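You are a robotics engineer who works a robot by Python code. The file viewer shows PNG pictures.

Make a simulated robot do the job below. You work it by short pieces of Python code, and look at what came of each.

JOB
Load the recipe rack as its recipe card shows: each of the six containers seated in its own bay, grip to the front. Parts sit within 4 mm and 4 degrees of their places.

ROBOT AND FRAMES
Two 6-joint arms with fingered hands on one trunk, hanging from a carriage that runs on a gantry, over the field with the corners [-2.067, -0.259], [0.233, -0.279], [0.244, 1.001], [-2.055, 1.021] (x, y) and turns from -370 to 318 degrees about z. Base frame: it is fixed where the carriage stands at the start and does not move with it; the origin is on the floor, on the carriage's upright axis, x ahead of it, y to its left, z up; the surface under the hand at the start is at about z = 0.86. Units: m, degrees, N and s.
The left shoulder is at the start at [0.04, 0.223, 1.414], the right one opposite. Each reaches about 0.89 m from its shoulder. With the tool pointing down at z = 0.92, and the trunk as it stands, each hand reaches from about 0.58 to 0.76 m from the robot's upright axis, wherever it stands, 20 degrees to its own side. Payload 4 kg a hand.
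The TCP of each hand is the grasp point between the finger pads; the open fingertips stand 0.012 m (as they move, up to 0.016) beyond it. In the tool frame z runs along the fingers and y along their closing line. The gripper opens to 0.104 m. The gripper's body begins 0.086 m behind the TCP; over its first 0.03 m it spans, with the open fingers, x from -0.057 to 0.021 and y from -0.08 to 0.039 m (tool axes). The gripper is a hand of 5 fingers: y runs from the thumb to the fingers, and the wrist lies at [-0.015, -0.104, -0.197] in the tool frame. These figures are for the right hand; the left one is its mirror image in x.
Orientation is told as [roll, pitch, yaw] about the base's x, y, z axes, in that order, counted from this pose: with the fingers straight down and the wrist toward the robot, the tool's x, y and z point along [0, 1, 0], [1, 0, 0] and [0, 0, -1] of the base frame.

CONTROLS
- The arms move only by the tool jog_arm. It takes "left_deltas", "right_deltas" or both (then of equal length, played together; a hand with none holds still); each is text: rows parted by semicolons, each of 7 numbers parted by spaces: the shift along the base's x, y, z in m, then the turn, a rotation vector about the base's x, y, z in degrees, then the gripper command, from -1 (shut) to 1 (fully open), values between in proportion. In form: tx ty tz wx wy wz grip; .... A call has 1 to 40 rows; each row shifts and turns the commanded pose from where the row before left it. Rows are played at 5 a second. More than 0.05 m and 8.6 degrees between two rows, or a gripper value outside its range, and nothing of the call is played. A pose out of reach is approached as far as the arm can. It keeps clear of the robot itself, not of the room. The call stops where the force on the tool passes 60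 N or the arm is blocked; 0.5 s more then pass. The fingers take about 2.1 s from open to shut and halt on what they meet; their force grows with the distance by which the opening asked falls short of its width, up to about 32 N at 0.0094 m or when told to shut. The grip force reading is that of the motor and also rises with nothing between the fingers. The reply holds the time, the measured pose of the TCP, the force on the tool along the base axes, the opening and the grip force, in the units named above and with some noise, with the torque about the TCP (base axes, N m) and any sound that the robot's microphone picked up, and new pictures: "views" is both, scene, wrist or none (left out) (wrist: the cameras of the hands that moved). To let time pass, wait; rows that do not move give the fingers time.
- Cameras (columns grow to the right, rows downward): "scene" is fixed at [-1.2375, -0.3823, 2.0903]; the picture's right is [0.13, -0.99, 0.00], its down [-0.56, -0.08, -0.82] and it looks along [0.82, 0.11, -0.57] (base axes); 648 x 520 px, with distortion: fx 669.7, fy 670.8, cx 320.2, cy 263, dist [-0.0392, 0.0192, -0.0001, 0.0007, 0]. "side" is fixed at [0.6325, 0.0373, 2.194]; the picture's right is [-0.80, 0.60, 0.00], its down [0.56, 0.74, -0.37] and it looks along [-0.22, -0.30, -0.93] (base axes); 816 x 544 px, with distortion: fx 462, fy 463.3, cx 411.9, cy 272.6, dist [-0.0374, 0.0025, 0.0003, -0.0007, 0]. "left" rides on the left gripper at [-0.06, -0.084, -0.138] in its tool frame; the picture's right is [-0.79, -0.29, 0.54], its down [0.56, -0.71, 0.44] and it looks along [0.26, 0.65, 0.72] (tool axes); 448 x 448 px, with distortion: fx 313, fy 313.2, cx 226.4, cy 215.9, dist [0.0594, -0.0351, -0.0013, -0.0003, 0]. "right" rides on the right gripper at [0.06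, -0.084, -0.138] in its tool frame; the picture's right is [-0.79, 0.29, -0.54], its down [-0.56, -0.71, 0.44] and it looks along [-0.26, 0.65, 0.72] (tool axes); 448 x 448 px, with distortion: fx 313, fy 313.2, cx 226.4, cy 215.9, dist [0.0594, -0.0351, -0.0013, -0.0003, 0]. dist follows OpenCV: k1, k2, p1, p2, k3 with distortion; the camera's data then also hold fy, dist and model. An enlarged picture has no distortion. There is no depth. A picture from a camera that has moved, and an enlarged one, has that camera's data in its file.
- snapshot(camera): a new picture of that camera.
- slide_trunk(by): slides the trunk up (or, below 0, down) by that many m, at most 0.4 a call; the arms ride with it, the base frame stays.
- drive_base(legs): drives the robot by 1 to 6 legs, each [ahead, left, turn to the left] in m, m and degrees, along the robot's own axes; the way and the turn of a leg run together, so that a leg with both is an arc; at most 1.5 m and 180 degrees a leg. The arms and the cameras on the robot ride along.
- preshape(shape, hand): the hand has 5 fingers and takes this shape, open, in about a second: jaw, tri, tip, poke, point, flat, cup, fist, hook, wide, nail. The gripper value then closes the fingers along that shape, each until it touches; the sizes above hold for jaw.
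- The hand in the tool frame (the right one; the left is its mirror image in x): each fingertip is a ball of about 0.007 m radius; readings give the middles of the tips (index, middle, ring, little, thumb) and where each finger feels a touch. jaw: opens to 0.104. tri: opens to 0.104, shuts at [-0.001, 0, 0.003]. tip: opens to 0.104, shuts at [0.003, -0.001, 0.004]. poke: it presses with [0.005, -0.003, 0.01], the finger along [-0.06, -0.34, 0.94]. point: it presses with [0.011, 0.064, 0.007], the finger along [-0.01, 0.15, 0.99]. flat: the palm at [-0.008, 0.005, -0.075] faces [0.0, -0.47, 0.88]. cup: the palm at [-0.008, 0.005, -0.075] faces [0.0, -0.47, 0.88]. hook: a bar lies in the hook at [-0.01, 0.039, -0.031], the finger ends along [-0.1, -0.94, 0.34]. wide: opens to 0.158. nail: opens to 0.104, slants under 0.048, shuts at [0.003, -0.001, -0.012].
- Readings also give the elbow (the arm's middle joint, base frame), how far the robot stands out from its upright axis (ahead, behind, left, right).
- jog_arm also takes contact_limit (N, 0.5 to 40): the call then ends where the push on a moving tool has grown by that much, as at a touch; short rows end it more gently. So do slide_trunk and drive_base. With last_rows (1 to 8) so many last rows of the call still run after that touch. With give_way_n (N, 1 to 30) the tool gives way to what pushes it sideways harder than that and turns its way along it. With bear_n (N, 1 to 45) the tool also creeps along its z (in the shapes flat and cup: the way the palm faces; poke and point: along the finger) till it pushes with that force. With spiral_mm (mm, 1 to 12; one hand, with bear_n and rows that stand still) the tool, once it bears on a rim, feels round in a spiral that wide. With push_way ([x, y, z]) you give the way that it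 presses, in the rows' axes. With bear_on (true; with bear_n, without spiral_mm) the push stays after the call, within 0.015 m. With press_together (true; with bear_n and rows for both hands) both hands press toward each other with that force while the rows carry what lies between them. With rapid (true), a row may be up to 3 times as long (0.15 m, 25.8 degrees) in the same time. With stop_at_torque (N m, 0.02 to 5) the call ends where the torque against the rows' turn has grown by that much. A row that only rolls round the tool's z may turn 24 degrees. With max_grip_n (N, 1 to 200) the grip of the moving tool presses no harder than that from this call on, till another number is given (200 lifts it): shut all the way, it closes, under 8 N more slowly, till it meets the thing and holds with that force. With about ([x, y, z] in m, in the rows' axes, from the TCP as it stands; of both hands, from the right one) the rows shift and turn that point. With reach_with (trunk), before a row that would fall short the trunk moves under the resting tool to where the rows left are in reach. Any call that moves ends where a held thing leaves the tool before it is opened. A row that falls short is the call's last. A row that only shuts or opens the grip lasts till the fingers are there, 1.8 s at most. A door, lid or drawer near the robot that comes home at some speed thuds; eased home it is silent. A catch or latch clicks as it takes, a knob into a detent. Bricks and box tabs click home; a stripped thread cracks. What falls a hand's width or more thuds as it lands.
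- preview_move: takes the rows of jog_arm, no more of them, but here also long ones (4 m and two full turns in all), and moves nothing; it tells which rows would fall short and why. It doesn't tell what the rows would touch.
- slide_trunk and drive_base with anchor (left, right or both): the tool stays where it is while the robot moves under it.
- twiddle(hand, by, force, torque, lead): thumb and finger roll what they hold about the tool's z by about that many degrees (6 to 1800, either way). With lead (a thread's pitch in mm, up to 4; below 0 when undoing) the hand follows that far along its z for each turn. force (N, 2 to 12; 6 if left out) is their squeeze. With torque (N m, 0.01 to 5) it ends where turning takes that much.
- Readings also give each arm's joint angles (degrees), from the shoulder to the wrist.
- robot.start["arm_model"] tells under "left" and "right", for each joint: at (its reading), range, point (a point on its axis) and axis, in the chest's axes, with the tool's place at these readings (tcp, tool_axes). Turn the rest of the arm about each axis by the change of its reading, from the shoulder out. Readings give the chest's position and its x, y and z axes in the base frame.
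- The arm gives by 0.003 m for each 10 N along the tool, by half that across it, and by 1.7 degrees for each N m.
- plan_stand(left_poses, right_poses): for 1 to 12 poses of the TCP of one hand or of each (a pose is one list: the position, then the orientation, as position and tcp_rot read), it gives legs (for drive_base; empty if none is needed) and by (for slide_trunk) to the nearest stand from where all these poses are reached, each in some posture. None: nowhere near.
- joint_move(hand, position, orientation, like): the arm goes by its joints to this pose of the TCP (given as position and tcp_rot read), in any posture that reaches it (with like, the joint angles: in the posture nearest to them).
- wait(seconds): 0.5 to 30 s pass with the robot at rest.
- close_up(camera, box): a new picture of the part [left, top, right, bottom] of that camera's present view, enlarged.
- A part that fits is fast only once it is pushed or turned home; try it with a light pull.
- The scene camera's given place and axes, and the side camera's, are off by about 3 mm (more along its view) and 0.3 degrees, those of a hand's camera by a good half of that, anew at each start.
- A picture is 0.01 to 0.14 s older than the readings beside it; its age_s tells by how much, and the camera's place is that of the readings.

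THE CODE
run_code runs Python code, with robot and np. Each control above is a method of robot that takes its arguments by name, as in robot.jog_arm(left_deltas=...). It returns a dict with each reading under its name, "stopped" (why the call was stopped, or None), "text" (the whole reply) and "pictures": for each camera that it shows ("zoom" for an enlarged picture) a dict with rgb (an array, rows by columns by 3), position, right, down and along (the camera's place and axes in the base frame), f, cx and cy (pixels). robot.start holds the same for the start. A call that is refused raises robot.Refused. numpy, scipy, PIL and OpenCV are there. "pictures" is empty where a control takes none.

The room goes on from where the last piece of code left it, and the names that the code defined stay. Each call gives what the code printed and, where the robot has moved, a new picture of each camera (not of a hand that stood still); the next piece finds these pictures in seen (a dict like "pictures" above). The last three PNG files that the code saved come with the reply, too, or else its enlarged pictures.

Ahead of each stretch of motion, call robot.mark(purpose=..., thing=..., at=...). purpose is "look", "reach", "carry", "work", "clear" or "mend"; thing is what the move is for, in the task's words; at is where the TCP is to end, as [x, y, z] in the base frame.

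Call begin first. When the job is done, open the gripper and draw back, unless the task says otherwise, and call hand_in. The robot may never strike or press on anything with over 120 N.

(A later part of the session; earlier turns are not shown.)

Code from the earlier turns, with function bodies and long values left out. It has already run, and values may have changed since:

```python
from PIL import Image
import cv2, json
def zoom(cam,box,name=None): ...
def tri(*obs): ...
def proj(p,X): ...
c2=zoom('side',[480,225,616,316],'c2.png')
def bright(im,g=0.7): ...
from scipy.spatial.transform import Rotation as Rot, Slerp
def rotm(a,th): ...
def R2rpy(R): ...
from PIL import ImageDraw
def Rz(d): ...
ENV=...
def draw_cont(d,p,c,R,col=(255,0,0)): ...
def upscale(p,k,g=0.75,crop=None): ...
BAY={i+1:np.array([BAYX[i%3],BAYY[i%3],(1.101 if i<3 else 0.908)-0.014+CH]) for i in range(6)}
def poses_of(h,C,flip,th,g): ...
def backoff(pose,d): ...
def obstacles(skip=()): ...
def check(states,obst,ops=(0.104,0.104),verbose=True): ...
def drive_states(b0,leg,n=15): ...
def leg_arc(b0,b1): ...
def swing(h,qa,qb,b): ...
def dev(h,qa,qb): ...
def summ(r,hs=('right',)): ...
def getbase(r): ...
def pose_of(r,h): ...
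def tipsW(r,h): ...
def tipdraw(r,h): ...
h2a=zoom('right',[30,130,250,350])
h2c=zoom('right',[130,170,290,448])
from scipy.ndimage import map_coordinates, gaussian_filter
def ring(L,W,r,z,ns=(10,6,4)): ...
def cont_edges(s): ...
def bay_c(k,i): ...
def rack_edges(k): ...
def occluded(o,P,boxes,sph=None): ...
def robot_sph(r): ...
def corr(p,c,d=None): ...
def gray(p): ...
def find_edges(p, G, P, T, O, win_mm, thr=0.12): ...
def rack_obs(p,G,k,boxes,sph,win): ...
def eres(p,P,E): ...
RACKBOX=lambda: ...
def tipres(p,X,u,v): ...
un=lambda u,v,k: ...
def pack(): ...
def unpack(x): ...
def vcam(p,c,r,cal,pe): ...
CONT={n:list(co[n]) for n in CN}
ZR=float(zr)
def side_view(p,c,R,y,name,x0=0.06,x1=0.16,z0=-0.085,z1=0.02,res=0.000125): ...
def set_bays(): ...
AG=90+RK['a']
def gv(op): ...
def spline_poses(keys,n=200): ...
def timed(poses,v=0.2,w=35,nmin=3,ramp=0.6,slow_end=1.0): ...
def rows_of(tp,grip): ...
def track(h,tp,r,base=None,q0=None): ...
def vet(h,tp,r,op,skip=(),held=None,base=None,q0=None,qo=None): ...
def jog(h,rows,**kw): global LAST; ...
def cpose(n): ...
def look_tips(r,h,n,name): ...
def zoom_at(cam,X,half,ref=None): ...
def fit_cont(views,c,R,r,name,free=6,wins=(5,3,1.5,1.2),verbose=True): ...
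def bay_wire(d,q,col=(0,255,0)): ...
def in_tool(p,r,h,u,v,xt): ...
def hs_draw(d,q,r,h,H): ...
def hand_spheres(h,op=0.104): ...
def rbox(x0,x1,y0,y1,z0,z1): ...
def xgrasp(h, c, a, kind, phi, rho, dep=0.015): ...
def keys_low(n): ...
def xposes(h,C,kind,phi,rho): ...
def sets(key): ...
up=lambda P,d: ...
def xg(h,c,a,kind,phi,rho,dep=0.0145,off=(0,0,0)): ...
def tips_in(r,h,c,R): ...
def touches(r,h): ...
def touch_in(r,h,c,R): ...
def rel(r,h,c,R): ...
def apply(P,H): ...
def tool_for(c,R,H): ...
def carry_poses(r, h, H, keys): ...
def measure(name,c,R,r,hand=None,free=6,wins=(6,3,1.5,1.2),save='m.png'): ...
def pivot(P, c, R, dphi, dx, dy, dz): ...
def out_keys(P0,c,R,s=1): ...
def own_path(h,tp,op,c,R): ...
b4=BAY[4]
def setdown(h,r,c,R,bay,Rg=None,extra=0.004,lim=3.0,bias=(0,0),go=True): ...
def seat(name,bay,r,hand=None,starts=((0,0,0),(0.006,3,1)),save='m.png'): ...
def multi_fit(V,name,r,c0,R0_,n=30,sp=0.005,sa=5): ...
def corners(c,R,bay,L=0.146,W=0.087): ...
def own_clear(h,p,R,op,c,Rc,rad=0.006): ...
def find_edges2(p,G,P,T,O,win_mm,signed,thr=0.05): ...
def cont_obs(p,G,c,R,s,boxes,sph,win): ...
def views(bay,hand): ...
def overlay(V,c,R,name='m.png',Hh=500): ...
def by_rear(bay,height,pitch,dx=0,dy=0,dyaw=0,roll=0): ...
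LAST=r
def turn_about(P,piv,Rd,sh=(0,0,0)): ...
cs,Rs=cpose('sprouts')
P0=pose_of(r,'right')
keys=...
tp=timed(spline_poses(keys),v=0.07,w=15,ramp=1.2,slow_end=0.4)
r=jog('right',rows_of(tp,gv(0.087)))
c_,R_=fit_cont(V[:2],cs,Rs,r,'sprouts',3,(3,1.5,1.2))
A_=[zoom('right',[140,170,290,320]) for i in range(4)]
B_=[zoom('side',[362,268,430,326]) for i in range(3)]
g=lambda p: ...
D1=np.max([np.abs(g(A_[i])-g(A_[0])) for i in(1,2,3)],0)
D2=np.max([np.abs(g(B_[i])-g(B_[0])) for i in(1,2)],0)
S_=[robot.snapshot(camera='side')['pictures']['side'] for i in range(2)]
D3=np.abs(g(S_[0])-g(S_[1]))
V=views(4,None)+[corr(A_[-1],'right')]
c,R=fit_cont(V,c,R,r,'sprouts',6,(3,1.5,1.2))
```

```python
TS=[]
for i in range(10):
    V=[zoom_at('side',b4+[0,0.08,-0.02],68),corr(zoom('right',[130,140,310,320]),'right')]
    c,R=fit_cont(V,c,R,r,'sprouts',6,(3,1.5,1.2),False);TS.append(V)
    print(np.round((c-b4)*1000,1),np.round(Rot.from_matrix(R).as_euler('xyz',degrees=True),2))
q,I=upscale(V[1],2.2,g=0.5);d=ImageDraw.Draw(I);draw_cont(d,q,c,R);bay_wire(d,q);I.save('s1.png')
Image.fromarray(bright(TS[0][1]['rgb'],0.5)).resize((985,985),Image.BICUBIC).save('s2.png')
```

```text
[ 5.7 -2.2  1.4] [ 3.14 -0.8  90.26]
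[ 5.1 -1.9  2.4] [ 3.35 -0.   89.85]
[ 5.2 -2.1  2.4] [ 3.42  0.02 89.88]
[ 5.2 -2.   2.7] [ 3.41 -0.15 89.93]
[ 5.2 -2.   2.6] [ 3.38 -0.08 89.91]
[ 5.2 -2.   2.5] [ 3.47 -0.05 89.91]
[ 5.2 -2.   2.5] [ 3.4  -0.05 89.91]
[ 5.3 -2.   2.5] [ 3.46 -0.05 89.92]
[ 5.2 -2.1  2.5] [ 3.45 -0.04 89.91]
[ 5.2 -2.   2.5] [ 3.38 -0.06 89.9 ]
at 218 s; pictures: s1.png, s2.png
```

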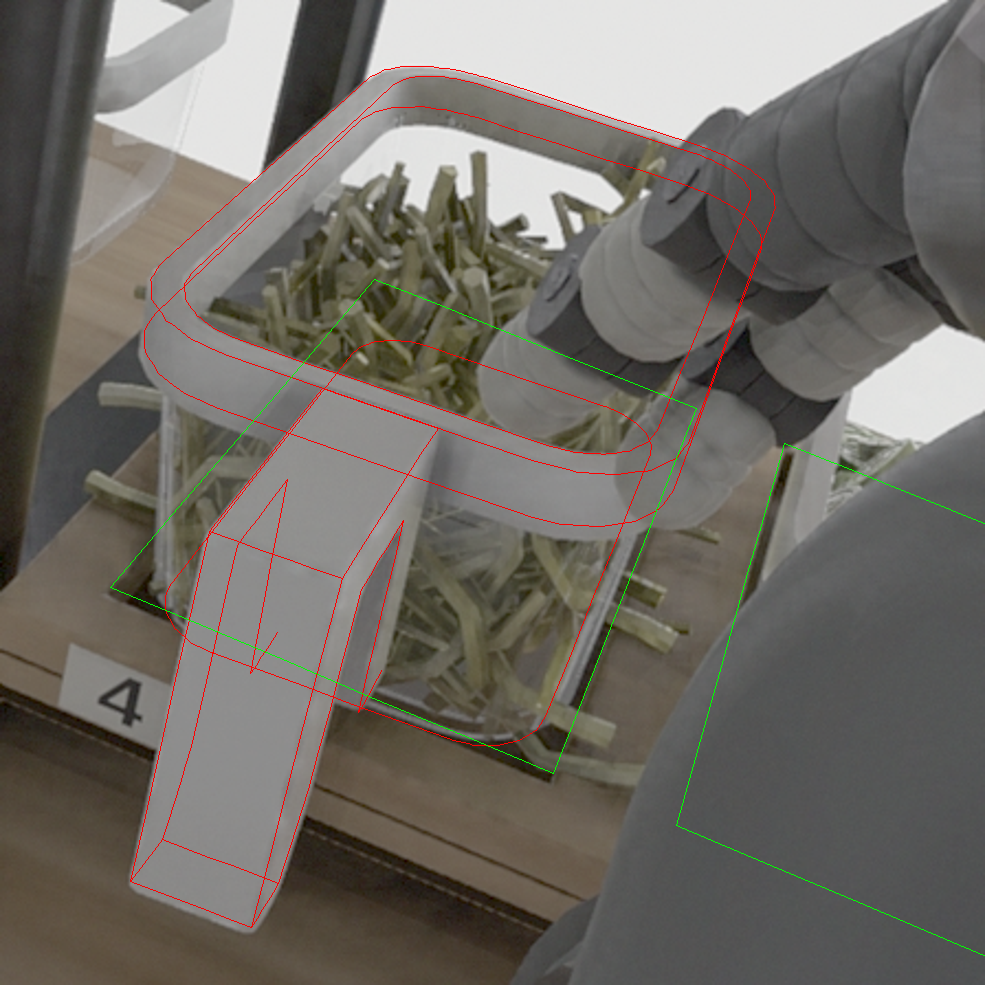

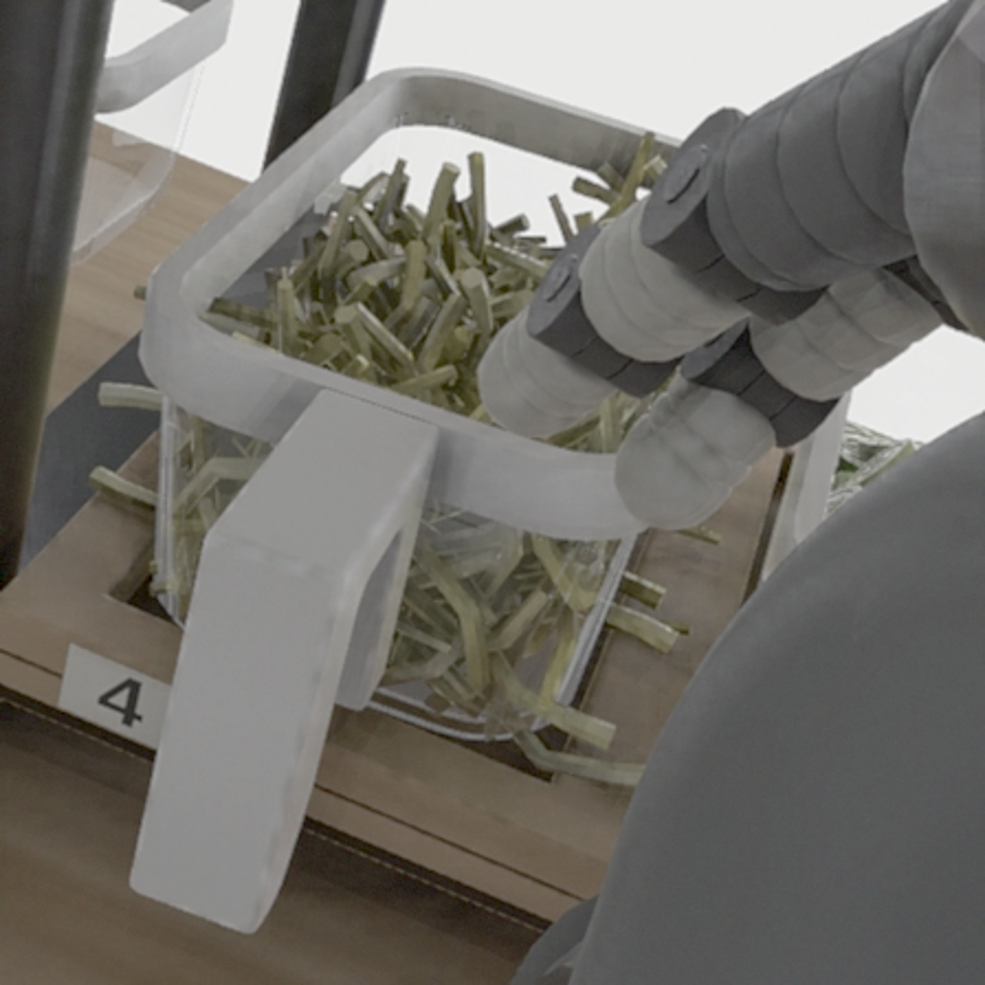

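```python
sz=corr(zoom('side',[362,268,430,326]),'side');hz=corr(zoom('right',[195,225,270,300]),'right')
c0=np.array([-0.07451,-0.27884,ZR]);R0c=Rz(-2.92)
def inC(X,c,R): return (X-c)@R
# start: tips of the two long sprouts at the rear corner
pa=corr(c2,'side');pb=corr(h2c,'right')
for a,b in(((283,158),(288,280)),((281,142),(296,262))):
    X,e=tri((pa,*a),(pb,*un(*b,2)));print('start',inC(X,c0,R0c),e)
def rect_side(p,c,R,y,x0=-0.09,x1=0.12,z0=-0.09,z1=0.01,res=0.00022):
    xs_=np.arange(x1,x0,-res);zs=np.arange(z1,z0,-res);Xg,Zg=np.meshgrid(xs_,zs)
    uv=proj(p,np.stack([Xg.ravel(),np.full(Xg.size,y),Zg.ravel()],1)@R.T+c).astype(np.float32)
    return bright(cv2.remap(p['rgb'],uv[:,0].reshape(Xg.shape),uv[:,1].reshape(Xg.shape),cv2.INTER_CUBIC),0.6)
def rect_top(p,c,R,z,x0=-0.02,x1=0.11,y0=0.0,y1=0.1,res=0.0002):
    xs_=np.arange(x1,x0,-res);ys=np.arange(y0,y1,res);Xg,Yg=np.meshgrid(xs_,ys)
    uv=proj(p,np.stack([Xg.ravel(),Yg.ravel(),np.full(Xg.size,z)],1)@R.T+c).astype(np.float32)
    im=np.ascontiguousarray(bright(cv2.remap(p['rgb'],uv[:,0].reshape(Xg.shape),uv[:,1].reshape(Xg.shape),cv2.INTER_CUBIC),0.6))
    for xx in np.arange(0,x1,0.01):
        for yy in np.arange(y0,y1,0.01): cv2.circle(im,(int((x1-xx)/res),int((yy-y0)/res)),1,(255,0,0),-1)
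    return im
z=-0.064
Image.fromarray(np.vstack([np.hstack([rect_top(pa,c0,R0c,z),rect_top(corr(h2a,'right'),c0,R0c,z)]),np.hstack([rect_top(sz,c,R,z),rect_top(hz,c,R,z)])])).save('s1.png')
Image.fromarray(bright(hz['rgb'],0.5)).resize((900,900),Image.BICUBIC).save('s2.png')
```

```text
start [ 0.0514  0.0615 -0.0681] [0.0001, 0.0001]
start [ 0.046   0.0516 -0.0722] [0.0018, 0.0018]
at 221 s; pictures: s1.png, s2.png
```

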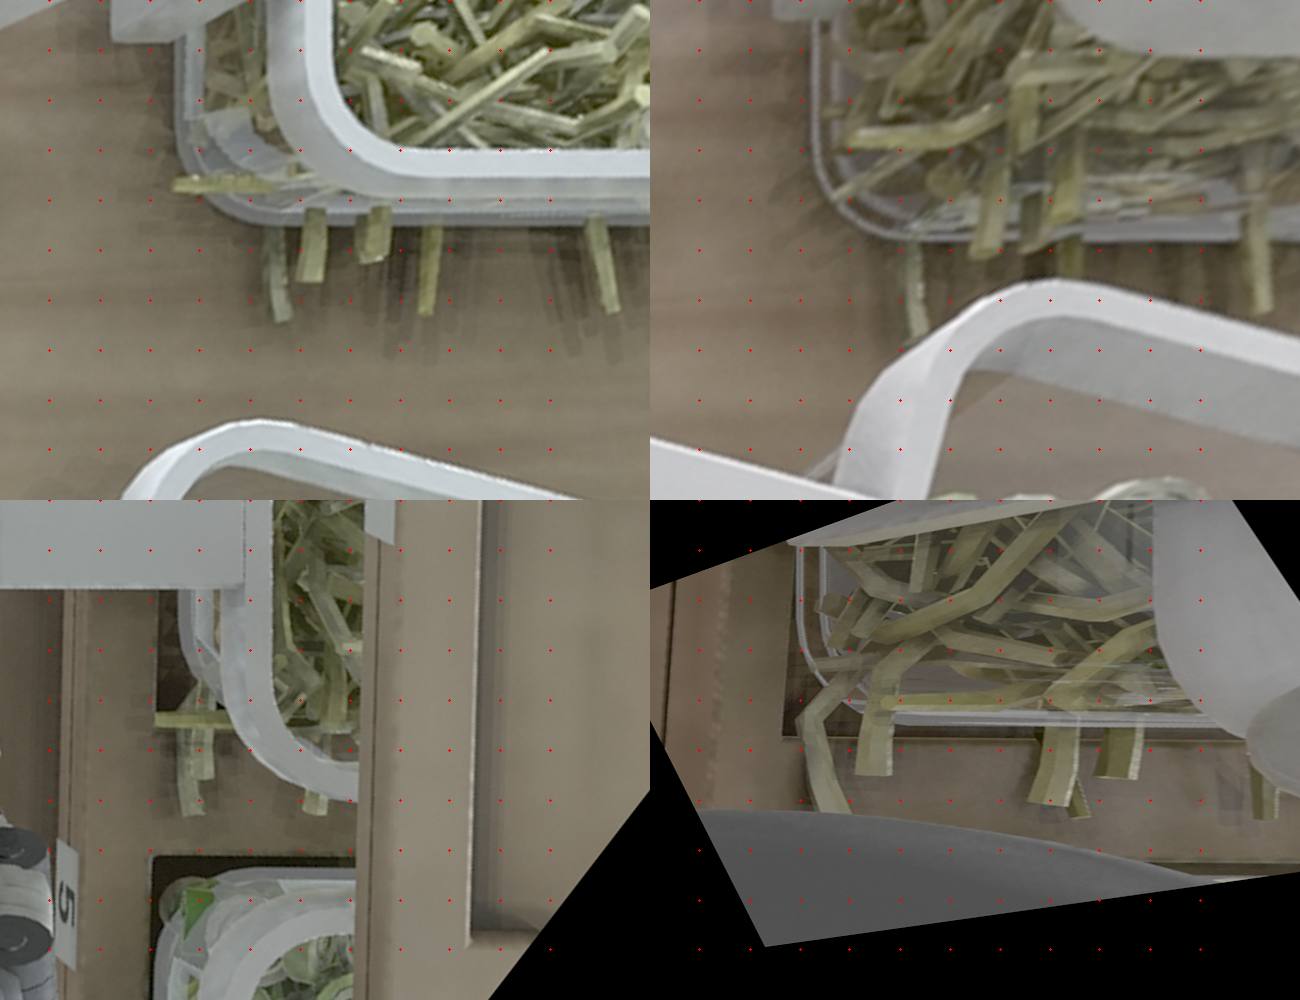

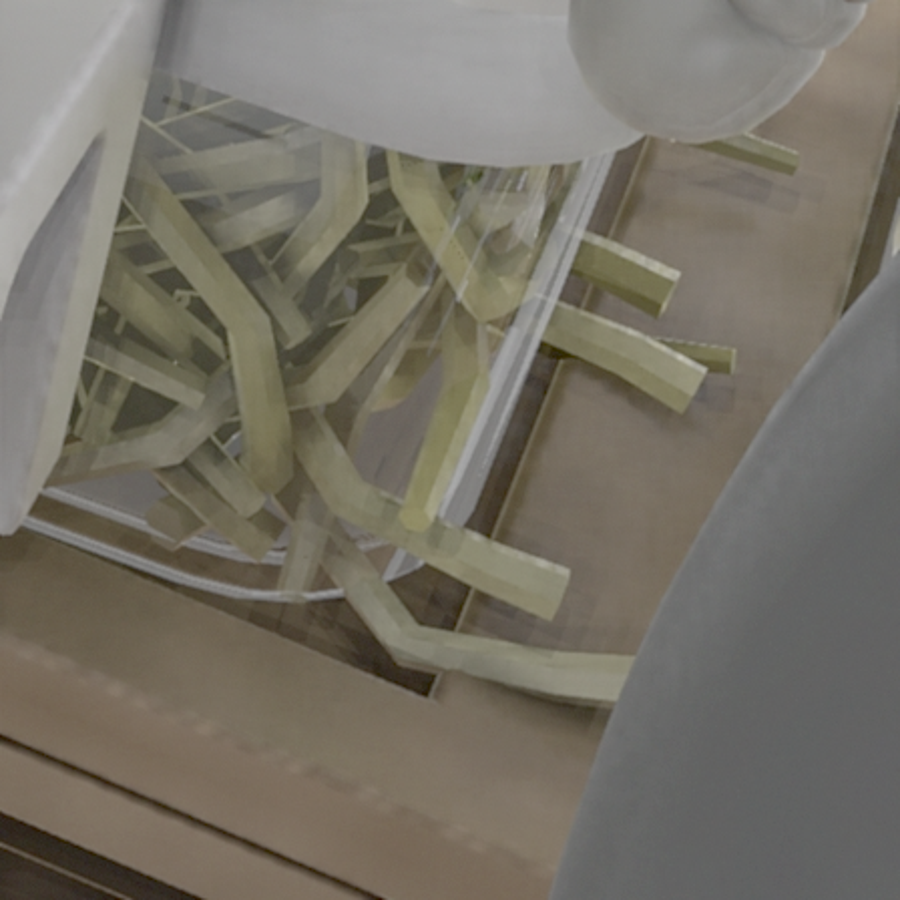

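```python
import inspect
r=LAST
c0=np.array(BAY[4])+[0.005,-0.002,0.0025]
R0_=Rz(89.9)@rotm([1,0,0],np.radians(3.4))
cS,RS,V=measure('sprouts',c0,R0_,r,'right')
print(cS-BAY[4]); corners(cS,RS,4)
print(ENV)
```

```text
sprouts c [ 0.4397 -0.4026  0.9743] roll,pitch(+=nose up),heading [ 3.45 -0.25 89.9 ] n [52, 14] med [0.09, 0.34]
[ 0.0055 -0.0017  0.0041]
    rear -x over the edge by x -3.0 y -4.3, height 7.2
    rear +x over the edge by x -2.1 y -3.6, height 1.9
    nose -x over the edge by x -4.2 y -0.8, height 6.6
    nose +x over the edge by x -0.9 y -1.5, height 1.3
{'table': (array([-0.1625, -0.33  ,  0.829 ]), array([1.0375, 0.29  , 0.029 ]), array([[1., 0., 0.],
       [0., 1., 0.],
       [0., 0., 1.]])), 'wall': (array([1.035, 0.25 , 1.5  ]), array([0.165, 1.75 , 1.5  ]), array([[1., 0., 0.],
       [0., 1., 0.],
       [0., 0., 1.]])), 'window': (array([-0.5 , -0.83,  1.5 ]), array([1.5 , 0.17, 1.5 ]), array([[1., 0., 0.],
       [0., 1., 0.],
       [0., 0., 1.]])), 'low': (array([ 0.3175, -0.3997,  0.8965]), array([0.181 , 0.092 , 0.0125]), array([[ 0.9999,  0.0102,  0.    ],
       [-0.0102,  0.9999,  0.    ],
       [ 0.    ,  0.    ,  1.    ]])), 'upp': (array([ 0.3175, -0.3997,  1.0885]), array([0.181 , 0.092 , 0.0125]), array([[ 0.9999,  0.0102,  0.    ],
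       [-0.0102,  0.9999,  0.    ],
       [ 0.    ,  0.    ,  1.    ]])), 'p1': (array([ 0.1233, -0.3257,  0.97  ]), array([0.012, 0.012, 0.11 ]), array([[ 0.9999,  0.0102,  0.    ],
       [-0.0102,  0.9999,  0.    ],
       [ 0.    ,  0.    ,  1.    ]])), 'p2': (array([ 0.5132, -0.3297,  0.97  ]), array([0.012, 0.012, 0.11 ]), array([[ 0.9999,  0.0102,  0.    ],
       [-0.0102,  0.9999,  0.    ],
       [ 0.    ,  0.    ,  1.    ]])), 'p3': (array([ 0.1215, -0.4977,  1.1625]), array([0.012 , 0.012 , 0.3025]), array([[ 0.9999,  0.0102,  0.    ],
       [-0.0102,  0.9999,  0.    ],
       [ 0.    ,  0.    ,  1.    ]])), 'p4': (array([ 0.5115, -0.5017,  1.1625]), array([0.012 , 0.012 , 0.3025]), array([[ 0.9999,  0.0102,  0.    ],
       [-0.0102,  0.9999,  0.    ],
       [ 0.    ,  0.    ,  1.    ]])), 'card': (array([ 0.3165, -0.4972,  1.32  ]), array([0.205 , 0.0145, 0.14  ]), array([[ 0.9999,  0.0102,  0.    ],
       [-0.0102,  0.9999,  0.    ],
       [ 0.    ,  0.    ,  1.    ]])), 'lowp': (array([ 0.3174, -0.4097,  0.873 ]), array([0.209, 0.1  , 0.015]), array([[ 0.9999,  0.0102,  0.    ],
       [-0.0102,  0.9999,  0.    ],
       [ 0.    ,  0.    ,  1.    ]])), 'uppp': (array([ 0.3174, -0.4097,  1.078 ]), array([0.209, 0.1  , 0.002]), array([[ 0.9999,  0.0102,  0.    ],
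       [-0.0102,  0.9999,  0.    ],
       [ 0.    ,  0.    ,  1.    ]])), 'lidbox': (array([-0.555, -0.475,  0.919]), array([0.125, 0.075, 0.061]), array([[1., 0., 0.],
       [0., 1., 0.],
       [0., 0., 1.]])), 'parts': (array([-0.485, -0.235,  0.899]), array([0.265, 0.185, 0.041]), array([[1., 0., 0.],
       [0., 1., 0.],
       [0., 0., 1.]]))}
at 225 s; pictures: m.png
```

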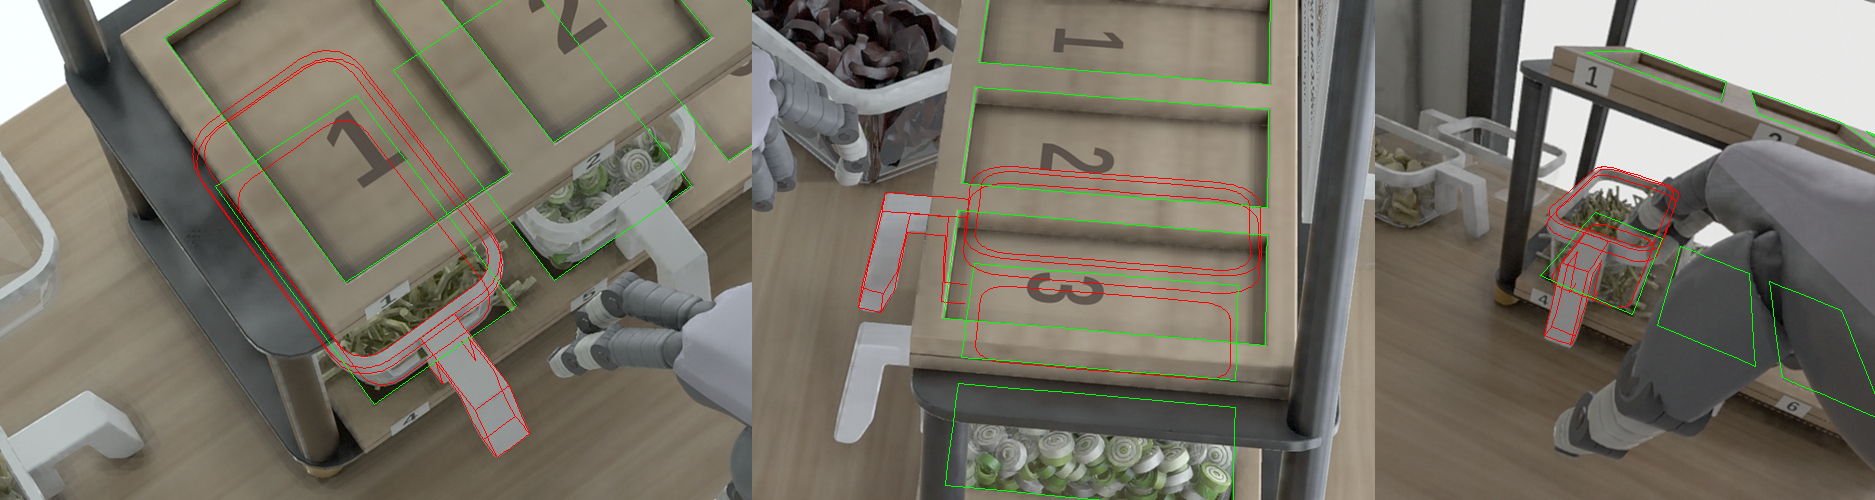

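```python
X=cS+RS@np.array([0.07,0.04,-0.05])
q1=zoom_at('side',X,30); q2=zoom_at('right',X,55) if True else None
def im(q,H=900,g=0.6):
    a=bright(q['rgb'],g);return np.array(Image.fromarray(a).resize((int(a.shape[1]*H/a.shape[0]),H),Image.LANCZOS))
Image.fromarray(np.hstack([im(q1),im(q2)])).save('a.png')
print(q1['rgb'].shape,q2['rgb'].shape)
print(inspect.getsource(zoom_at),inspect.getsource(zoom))
```

```text
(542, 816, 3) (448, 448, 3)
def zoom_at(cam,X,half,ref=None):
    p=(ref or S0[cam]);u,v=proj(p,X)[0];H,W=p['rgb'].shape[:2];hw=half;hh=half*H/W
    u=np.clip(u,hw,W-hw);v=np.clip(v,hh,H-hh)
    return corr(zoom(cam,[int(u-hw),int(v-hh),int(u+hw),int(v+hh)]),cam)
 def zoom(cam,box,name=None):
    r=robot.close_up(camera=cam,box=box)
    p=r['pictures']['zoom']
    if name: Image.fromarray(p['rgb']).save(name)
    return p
at 228 s; pictures: none, as the robot has not moved
```

```python
sn=robot.snapshot(camera='right')['pictures']['right']
q2=zoom_at('right',X,45,ref=corr(sn,'right'))
A=np.hstack([im(q1,750),im(q2,750)]);print(A.shape)
Image.fromarray(A).save('a.png')
```

```text
(750, 1879, 3)
at 231 s; pictures: a.png
```

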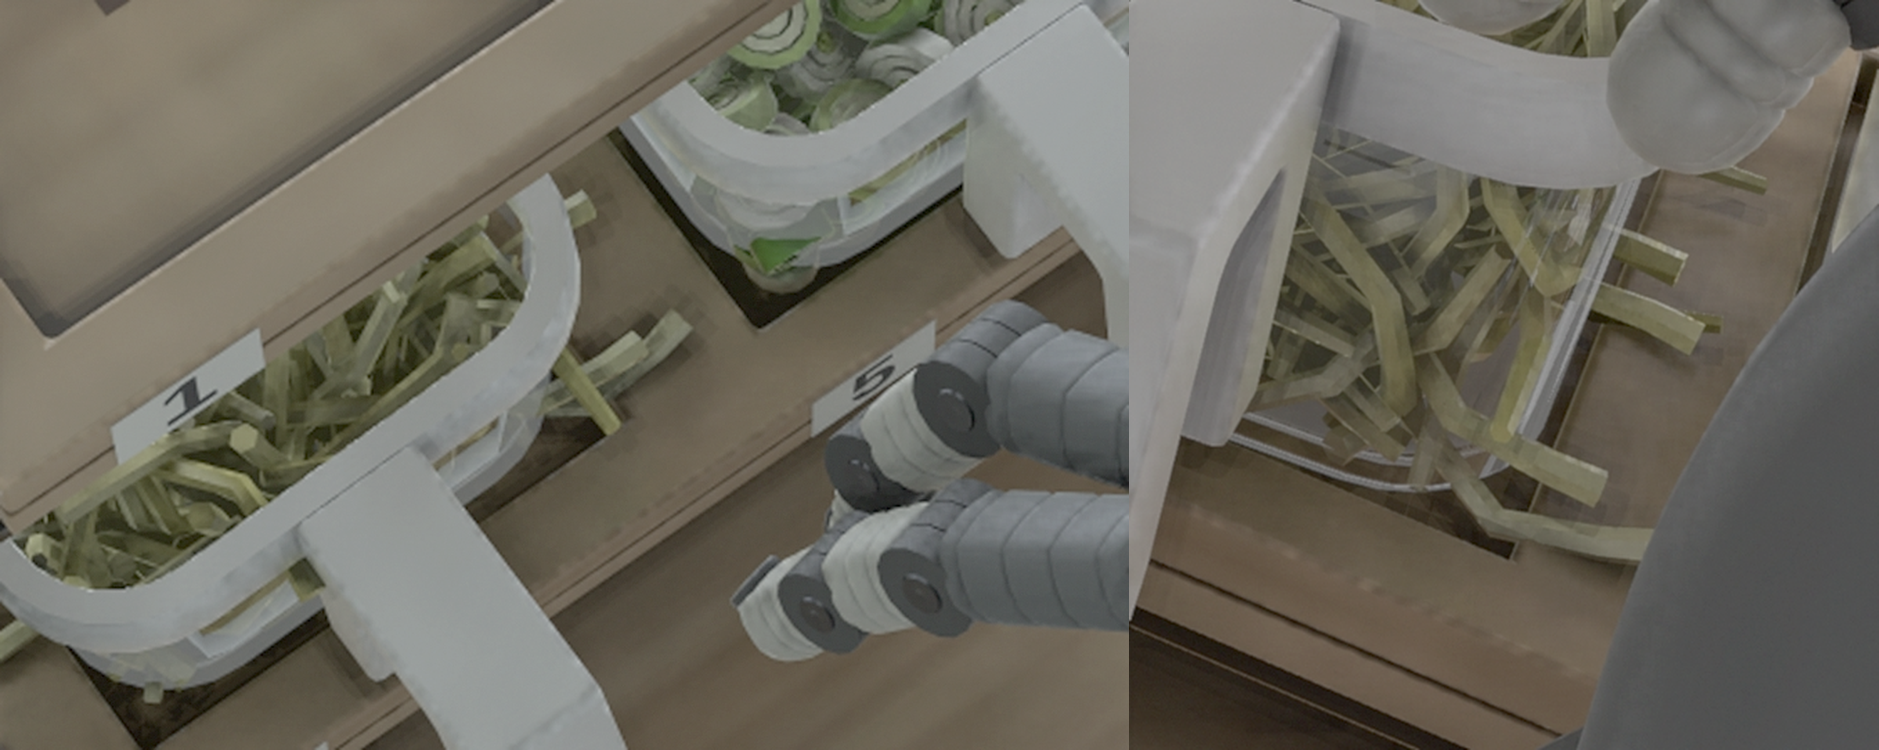

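```python
print(r['right_fingertips'], r['right_opening'])
print(CONT)
tipsT=np.array(r['right_fingertips'])
def press_pose(c,R,phi,rho,yaw=0,pt=(0.0765,0.039,0.007),f=1):
    Rt=xg('right',c,Rz(AG+yaw),'X',phi,rho)[1]
    return c+R@np.array(pt)-Rt@tipsT[f],Rt
P0=pose_of(r,'right')
for phi in (18,25):
  for rho in (15,8,0,-8):
    P=press_pose(cS,RS,phi,rho)
    tp=timed(spline_poses([P0,up(P,0.012),P]),v=0.1,w=25)
    print(phi,rho,np.round(P[0],3),np.round(R2rpy(P[1]),1), np.round(((tipsT@P[1].T+P[0])-cS)@RS,3)[[0,1,4]].tolist())
    vet('right',tp,r,0.088,skip=('sprouts',))
```

```text
[[0.0097, 0.0503, 0.0046], [-0.0095, 0.0511, 0.0041], [-0.0263, -0.0065, -0.0545], [-0.0421, -0.0098, -0.0625], [0.0002, -0.0521, 0.0023]] 0.0879
{'onion': [np.float64(0.3162259602566639), np.float64(-0.4002184313514041), 89.8, 0.97], 'sprouts': [np.float64(0.4337792879286833), np.float64(-0.401881956470125), 89.41430007682692, 0.97], 'mush': [np.float64(0.010071635498642085), np.float64(-0.45820672661015527), np.float64(174.59572395433437)], 'empty': [np.float64(0.6443007724045745), np.float64(-0.5328330592932395), np.float64(-0.6128970388310199)], 'ginger': [np.float64(0.72608060035679), np.float64(-0.40983948386916313), np.float64(176.95687520757198)], 'tomato': [np.float64(0.7012717839311368), np.float64(-0.2325502478914829), np.float64(40.474644517277255)]}
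18 15 [ 0.41  -0.276  0.974] [ 15.  -18.  -90.6] [[0.079, 0.021, 0.012], [0.077, 0.039, 0.007], [0.176, 0.028, -0.021]]
rows 8 ikerr 0.0000 maxstep 7 qend [ 32.   7.  54. -31. -37.  62.] {'right hand': (0.006, 'upp', 5), 'right arm': (0.114, 'upp', 8), 'right trunk': (0.111, '', 0), 'right jm': (29.558, '', 0), 'arm-arm': (0.287, '', 8)}
18 8 [ 0.411 -0.276  0.973] [  8.  -18.  -90.6] [[0.078, 0.02, 0.01], [0.077, 0.039, 0.007], [0.175, 0.027, -0.022]]
rows 8 ikerr 0.0000 maxstep 9 qend [ 35.   5.  49. -38. -41.  63.] {'right hand': (0.004, 'upp', 5), 'right arm': (0.115, 'upp', 8), 'right trunk': (0.11, '', 2), 'right jm': (27.903, '', 6), 'arm-arm': (0.279, '', 8)}
18 0 [ 0.411 -0.276  0.972] [  0.  -18.  -90.6] [[0.077, 0.02, 0.007], [0.077, 0.039, 0.007], [0.175, 0.027, -0.023]]
rows 9 ikerr 0.0000 maxstep 10 qend [ 39.   3.  42. -47. -45.  66.] {'right hand': (0.003, 'upp', 6), 'right arm': (0.116, 'upp', 8), 'right trunk': (0.108, '', 3), 'right jm': (26.136, '', 7), 'arm-arm': (0.265, '', 9)}
18 -8 [ 0.412 -0.277  0.971] [ -8.  -18.  -90.6] [[0.076, 0.02, 0.005], [0.077, 0.039, 0.007], [0.175, 0.026, -0.024]]
rows 11 ikerr 0.0000 maxstep 10 qend [ 44.   2.  31. -55. -49.  70.] {'right hand': (0.003, 'upp', 8), 'right arm': (0.116, 'upp', 11), 'right trunk': (0.106, '', 4), 'right jm': (24.683, '', 9), 'arm-arm': (0.245, '', 11)}
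25 15 [ 0.41  -0.277  0.968] [ 15.  -25.  -90.6] [[0.079, 0.021, 0.012], [0.077, 0.039, 0.007], [0.172, 0.027, -0.033]]
rows 8 ikerr 0.0000 maxstep 8 qend [ 30.   7.  50. -47. -29.  77.] {'right hand': (0.009, 'upp', 5), 'right arm': (0.121, 'onion1', 8), 'right trunk': (0.111, '', 0), 'right jm': (29.235, '', 4), 'arm-arm': (0.29, '', 8)}
25 8 [ 0.411 -0.278  0.967] [  8.  -25.  -90.6] [[0.078, 0.02, 0.01], [0.077, 0.039, 0.007], [0.171, 0.026, -0.033]]
rows 9 ikerr 0.0000 maxstep 8 qend [ 32.   5.  46. -53. -35.  77.] {'right hand': (0.007, 'upp', 5), 'right arm': (0.123, 'table', 9), 'right trunk': (0.109, '', 3), 'right jm': (27.725, '', 6), 'arm-arm': (0.282, '', 9)}
25 0 [ 0.411 -0.278  0.966] [  0.  -25.  -90.6] [[0.077, 0.02, 0.007], [0.077, 0.039, 0.007], [0.171, 0.026, -0.035]]
rows 10 ikerr 0.0000 maxstep 10 qend [ 36.   3.  39. -61. -40.  79.] {'right hand': (0.005, 'upp', 6), 'right arm': (0.122, 'table', 10), 'right trunk': (0.107, '', 4), 'right jm': (26.027, '', 7), 'arm-arm': (0.271, '', 10)}
25 -8 [ 0.412 -0.279  0.965] [ -8.  -25.  -90.6] [[0.076, 0.02, 0.005], [0.077, 0.039, 0.007], [0.17, 0.026, -0.036]]
rows 11 ikerr 0.0000 maxstep 11 qend [ 42.   2.  29. -68. -45.  82.] {'right hand': (0.004, 'upp', 7), 'right arm': (0.12, 'table', 11), 'right trunk': (0.105, '', 5), 'right jm': (24.586, '', 8), 'arm-arm': (0.252, '', 11)}
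at 231 s; pictures: none, as the robot has not moved
```

```python
PP=press_pose(cS,RS,24,2,pt=(0.0772,0.039,0.007))
K=[P0,(PP[0]+[0,0.022,0.016],PP[1]),up(PP,0.005)]
tp=timed(spline_poses(K),v=0.1,w=25)
vet('right',tp,r,0.088,skip=('sprouts',)); own_path('right',tp,0.088,cS,RS)
robot.mark(purpose='mend',thing='bean sprouts container: press it home in bay 4',at=list(map(float,PP[0])))
r=jog('right',rows_of(tp,gv(0.088)))
print(np.round(tips_in(r,'right',cS,RS),4))
if not r['stopped']:
    r=jog('right',['-0.0004 0.0002 -0.002 0 0 0 %.3f'%gv(0.088)]*9,contact_limit=14)
    print(np.round(tips_in(r,'right',cS,RS),4)); print(touch_in(r,'right',cS,RS))
    c1,R1,V=measure('sprouts',cS,RS,r,'right'); print(c1-BAY[4]); corners(c1,R1,4)
```

```text
rows 10 ikerr 0.0000 maxstep 8 qend [ 35.   4.  43. -55. -40.  74.] {'right hand': (0.023, 'upp', 10), 'right arm': (0.129, 'upp', 10), 'right trunk': (0.098, '', 5), 'right jm': (23.971, '', 6), 'arm-arm': (0.274, '', 10)}
  own [54 53 51 47 42 36 29 20 11  6  4]
t 233.8 stopped None base [0.2197, 0.5147, -47.2] chest [0.2191, 0.5144, 1.411]
right p [0.4114, -0.2781, 0.9733] rot [2.3, -23.8, -90.7] F [-0.5, -0.1, 0.2] T [-0.03, -0.03, 0.01] open 0.0879 grip 0.1 q [35.3, 3.6, 0.0, 43.2, -55.1, -40.2, 74.6]
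[[ 0.0767  0.0201  0.014 ]
 [ 0.0761  0.0392  0.0129]
 [ 0.1525  0.0593  0.0411]
 [ 0.1586  0.0757  0.0455]
 [ 0.1711  0.0262 -0.0265]]
t 236.5 stopped None base [0.2197, 0.5147, -47.2] chest [0.2192, 0.514, 1.4111]
right p [0.4079, -0.2768, 0.959] rot [2.3, -24.8, -90.7] F [1.2, 2.1, 7.1] T [-0.38, 0.01, -0.01] open 0.0867 grip 0.1 q [34.8, 3.9, 0.0, 40.6, -59.3, -38.0, 79.6]
[[ 0.0771  0.0229  0.0009]
 [ 0.0772  0.0426  0.0006]
 [ 0.1545  0.0619  0.0261]
 [ 0.1608  0.0782  0.0304]
 [ 0.1719  0.0288 -0.0418]]
[array([ 0.0776,  0.0215, -0.0041]), array([ 0.0775,  0.0421, -0.005 ]), None, None, None]
sprouts c [ 0.4377 -0.4027  0.9724] roll,pitch(+=nose up),heading [ 1.   -0.23 89.78] n [43, 10] med [0.1, 0.29]
[ 0.0034 -0.0018  0.0022]
    rear -x over the edge by x -4.2 y -4.3, height 3.3
    rear +x over the edge by x -0.8 y -3.7, height 1.8
    nose -x over the edge by x -5.1 y -0.8, height 2.7
    nose +x over the edge by x 0.1 y -1.4, height 1.2
at 239 s; pictures: scene, right, side, m.png
```

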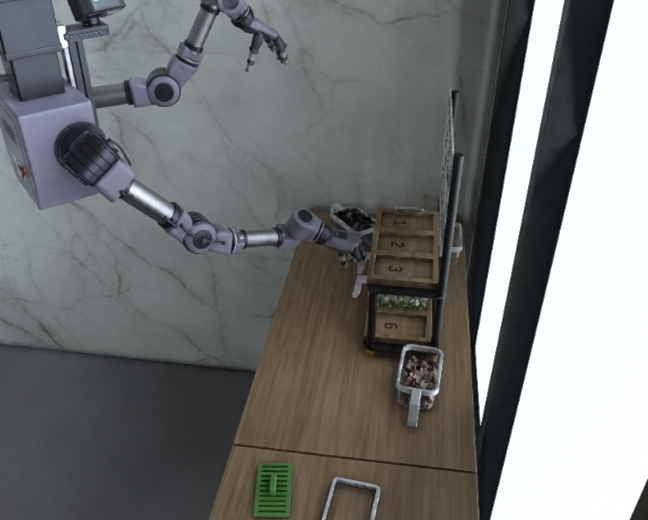

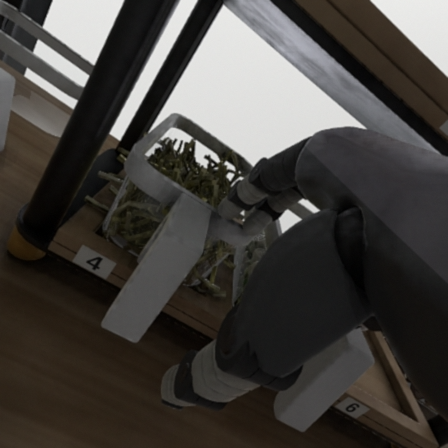

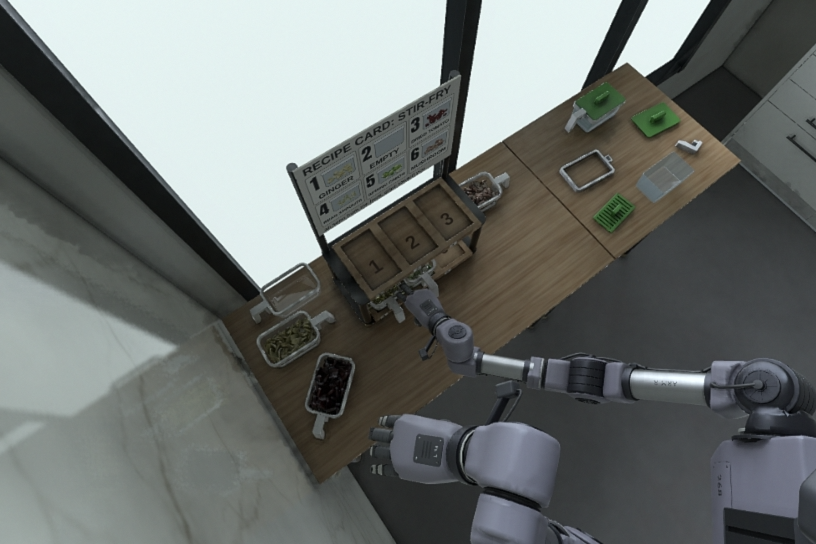

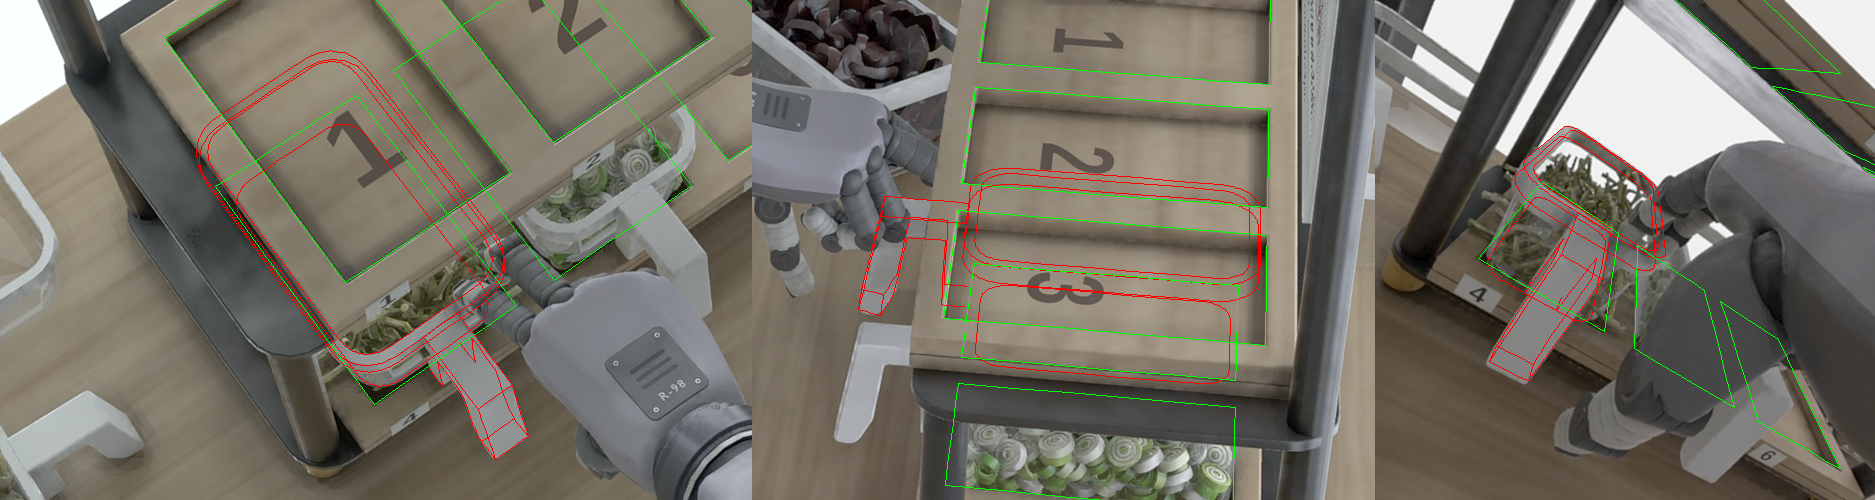

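```python
r=jog('right',['-0.0002 0.0002 -0.002 0 0 0 %.3f'%gv(0.088)]*4,contact_limit=12)
print(np.round(tips_in(r,'right',cS,RS),4)[:2]); print(touch_in(r,'right',cS,RS))
c2,R2,V=measure('sprouts',c1,R1,r,'right'); print(c2-BAY[4]); corners(c2,R2,4)
```

```text
t 243.0 stopped None base [0.2196, 0.5147, -47.2] chest [0.2187, 0.5124, 1.4123]
right p [0.4075, -0.2758, 0.9563] rot [2.5, -25.8, -90.9] F [-1.7, 5.0, 15.1] T [-0.82, 0.01, -0.06] open 0.087 grip 0.1 q [34.5, 4.1, 0.0, 39.6, -62.2, -37.1, 82.8]
[[ 0.0784  0.0233 -0.0009]
 [ 0.0774  0.0424 -0.0022]]
[array([ 0.078 ,  0.0239, -0.0056]), array([ 0.0783,  0.0426, -0.0068]), None, None, None]
sprouts c [ 0.4363 -0.4007  0.974 ] roll,pitch(+=nose up),heading [-0.29  1.56 89.72] n [44, 11] med [0.16, 0.22]
[0.002  0.0002 0.0038]
    rear -x over the edge by x -4.5 y -4.6, height 1.6
    rear +x over the edge by x -0.5 y -4.1, height 2.0
    nose -x over the edge by x -5.3 y -0.5, height 5.6
    nose +x over the edge by x 0.3 y -1.0, height 6.0
at 245 s; pictures: scene, side, m.png
```

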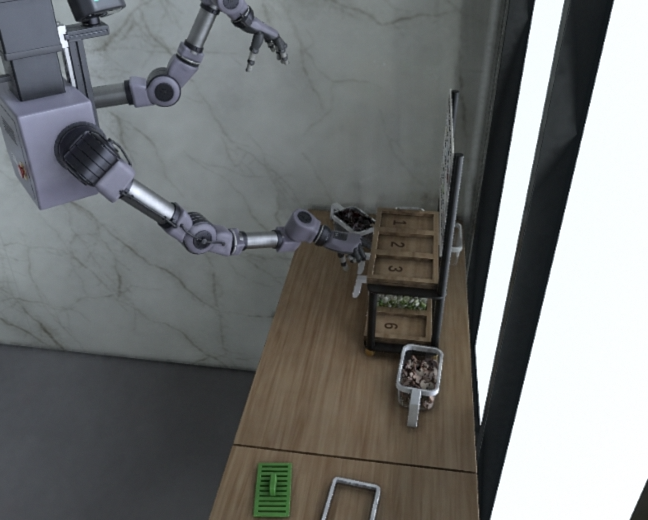

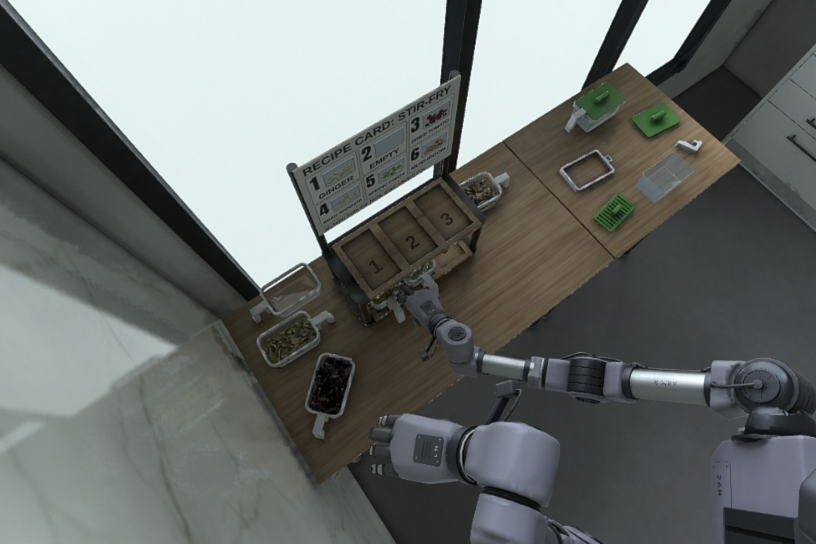

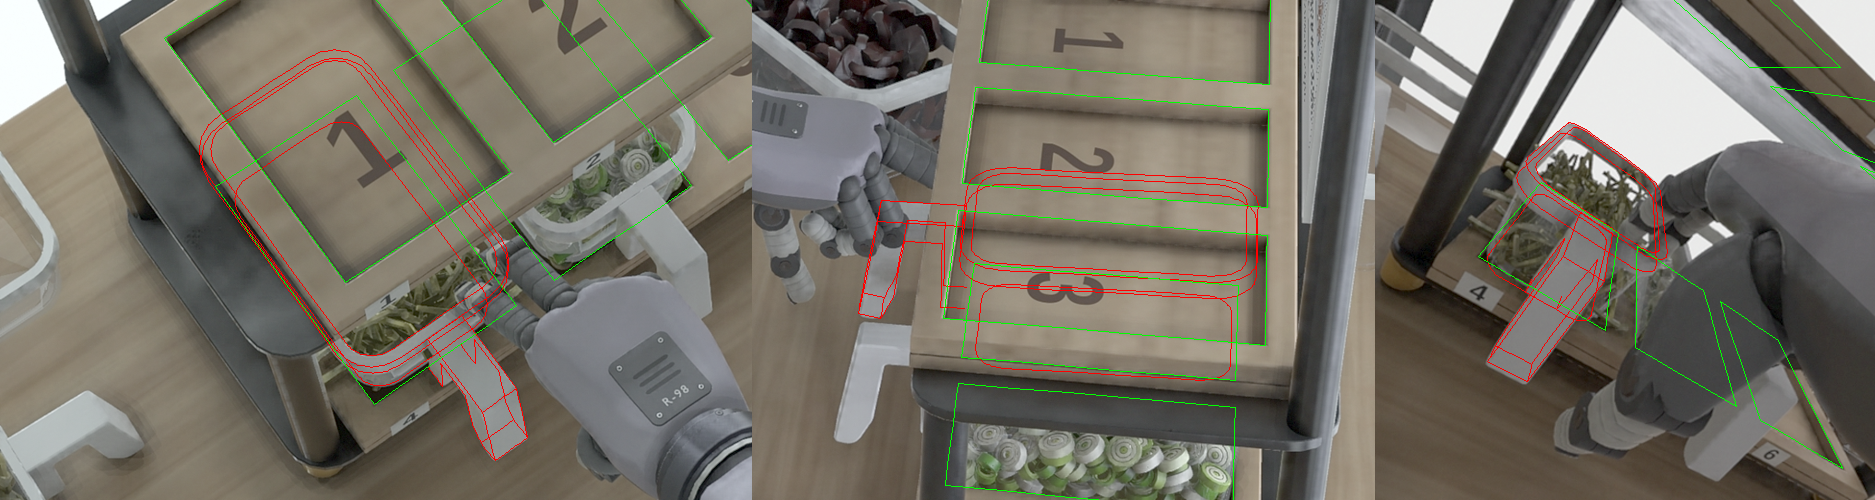

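```python
P0=pose_of(r,'right')
robot.mark(purpose='clear',thing='bean sprouts container',at=[0.407,-0.26,0.98])
g=gv(0.088)
rows=['0 -0.001 0.003 0 0 0 %.3f'%g,'0 -0.0015 0.005 0 0 0 %.3f'%g,'0 0 0.006 0 0 0 %.3f'%g,'0 0.002 0.007 0 0 0 %.3f'%g,'0 0.008 0.006 0 0 0 %.3f'%g,'0 0.008 0.002 0 0 0 %.3f'%g]
r=jog('right',rows)
c3,R3,V=measure('sprouts',c1,R1,r,'right'); print(c3-BAY[4]); corners(c3,R3,4)
```

```text
t 248.1 stopped None base [0.2197, 0.5146, -47.2] chest [0.2187, 0.5143, 1.4117]
right p [0.4057, -0.2592, 0.9756] rot [2.4, -23.9, -90.7] F [0.5, -0.3, 0.1] T [0.0, 0.01, 0.03] open 0.0867 grip 0.1 q [31.2, 2.6, 0.0, 51.2, -52.7, -43.1, 70.7]
sprouts c [ 0.4397 -0.4024  0.975 ] roll,pitch(+=nose up),heading [ 3.55  0.02 90.08] n [49, 13] med [0.1, 0.25]
[ 0.0055 -0.0015  0.0048]
    rear -x over the edge by x -2.6 y -4.6, height 7.6
    rear +x over the edge by x -2.5 y -3.5, height 2.2
    nose -x over the edge by x -4.4 y -0.5, height 7.7
    nose +x over the edge by x -0.8 y -1.6, height 2.3
at 250 s; pictures: scene, right, side, m.png
```

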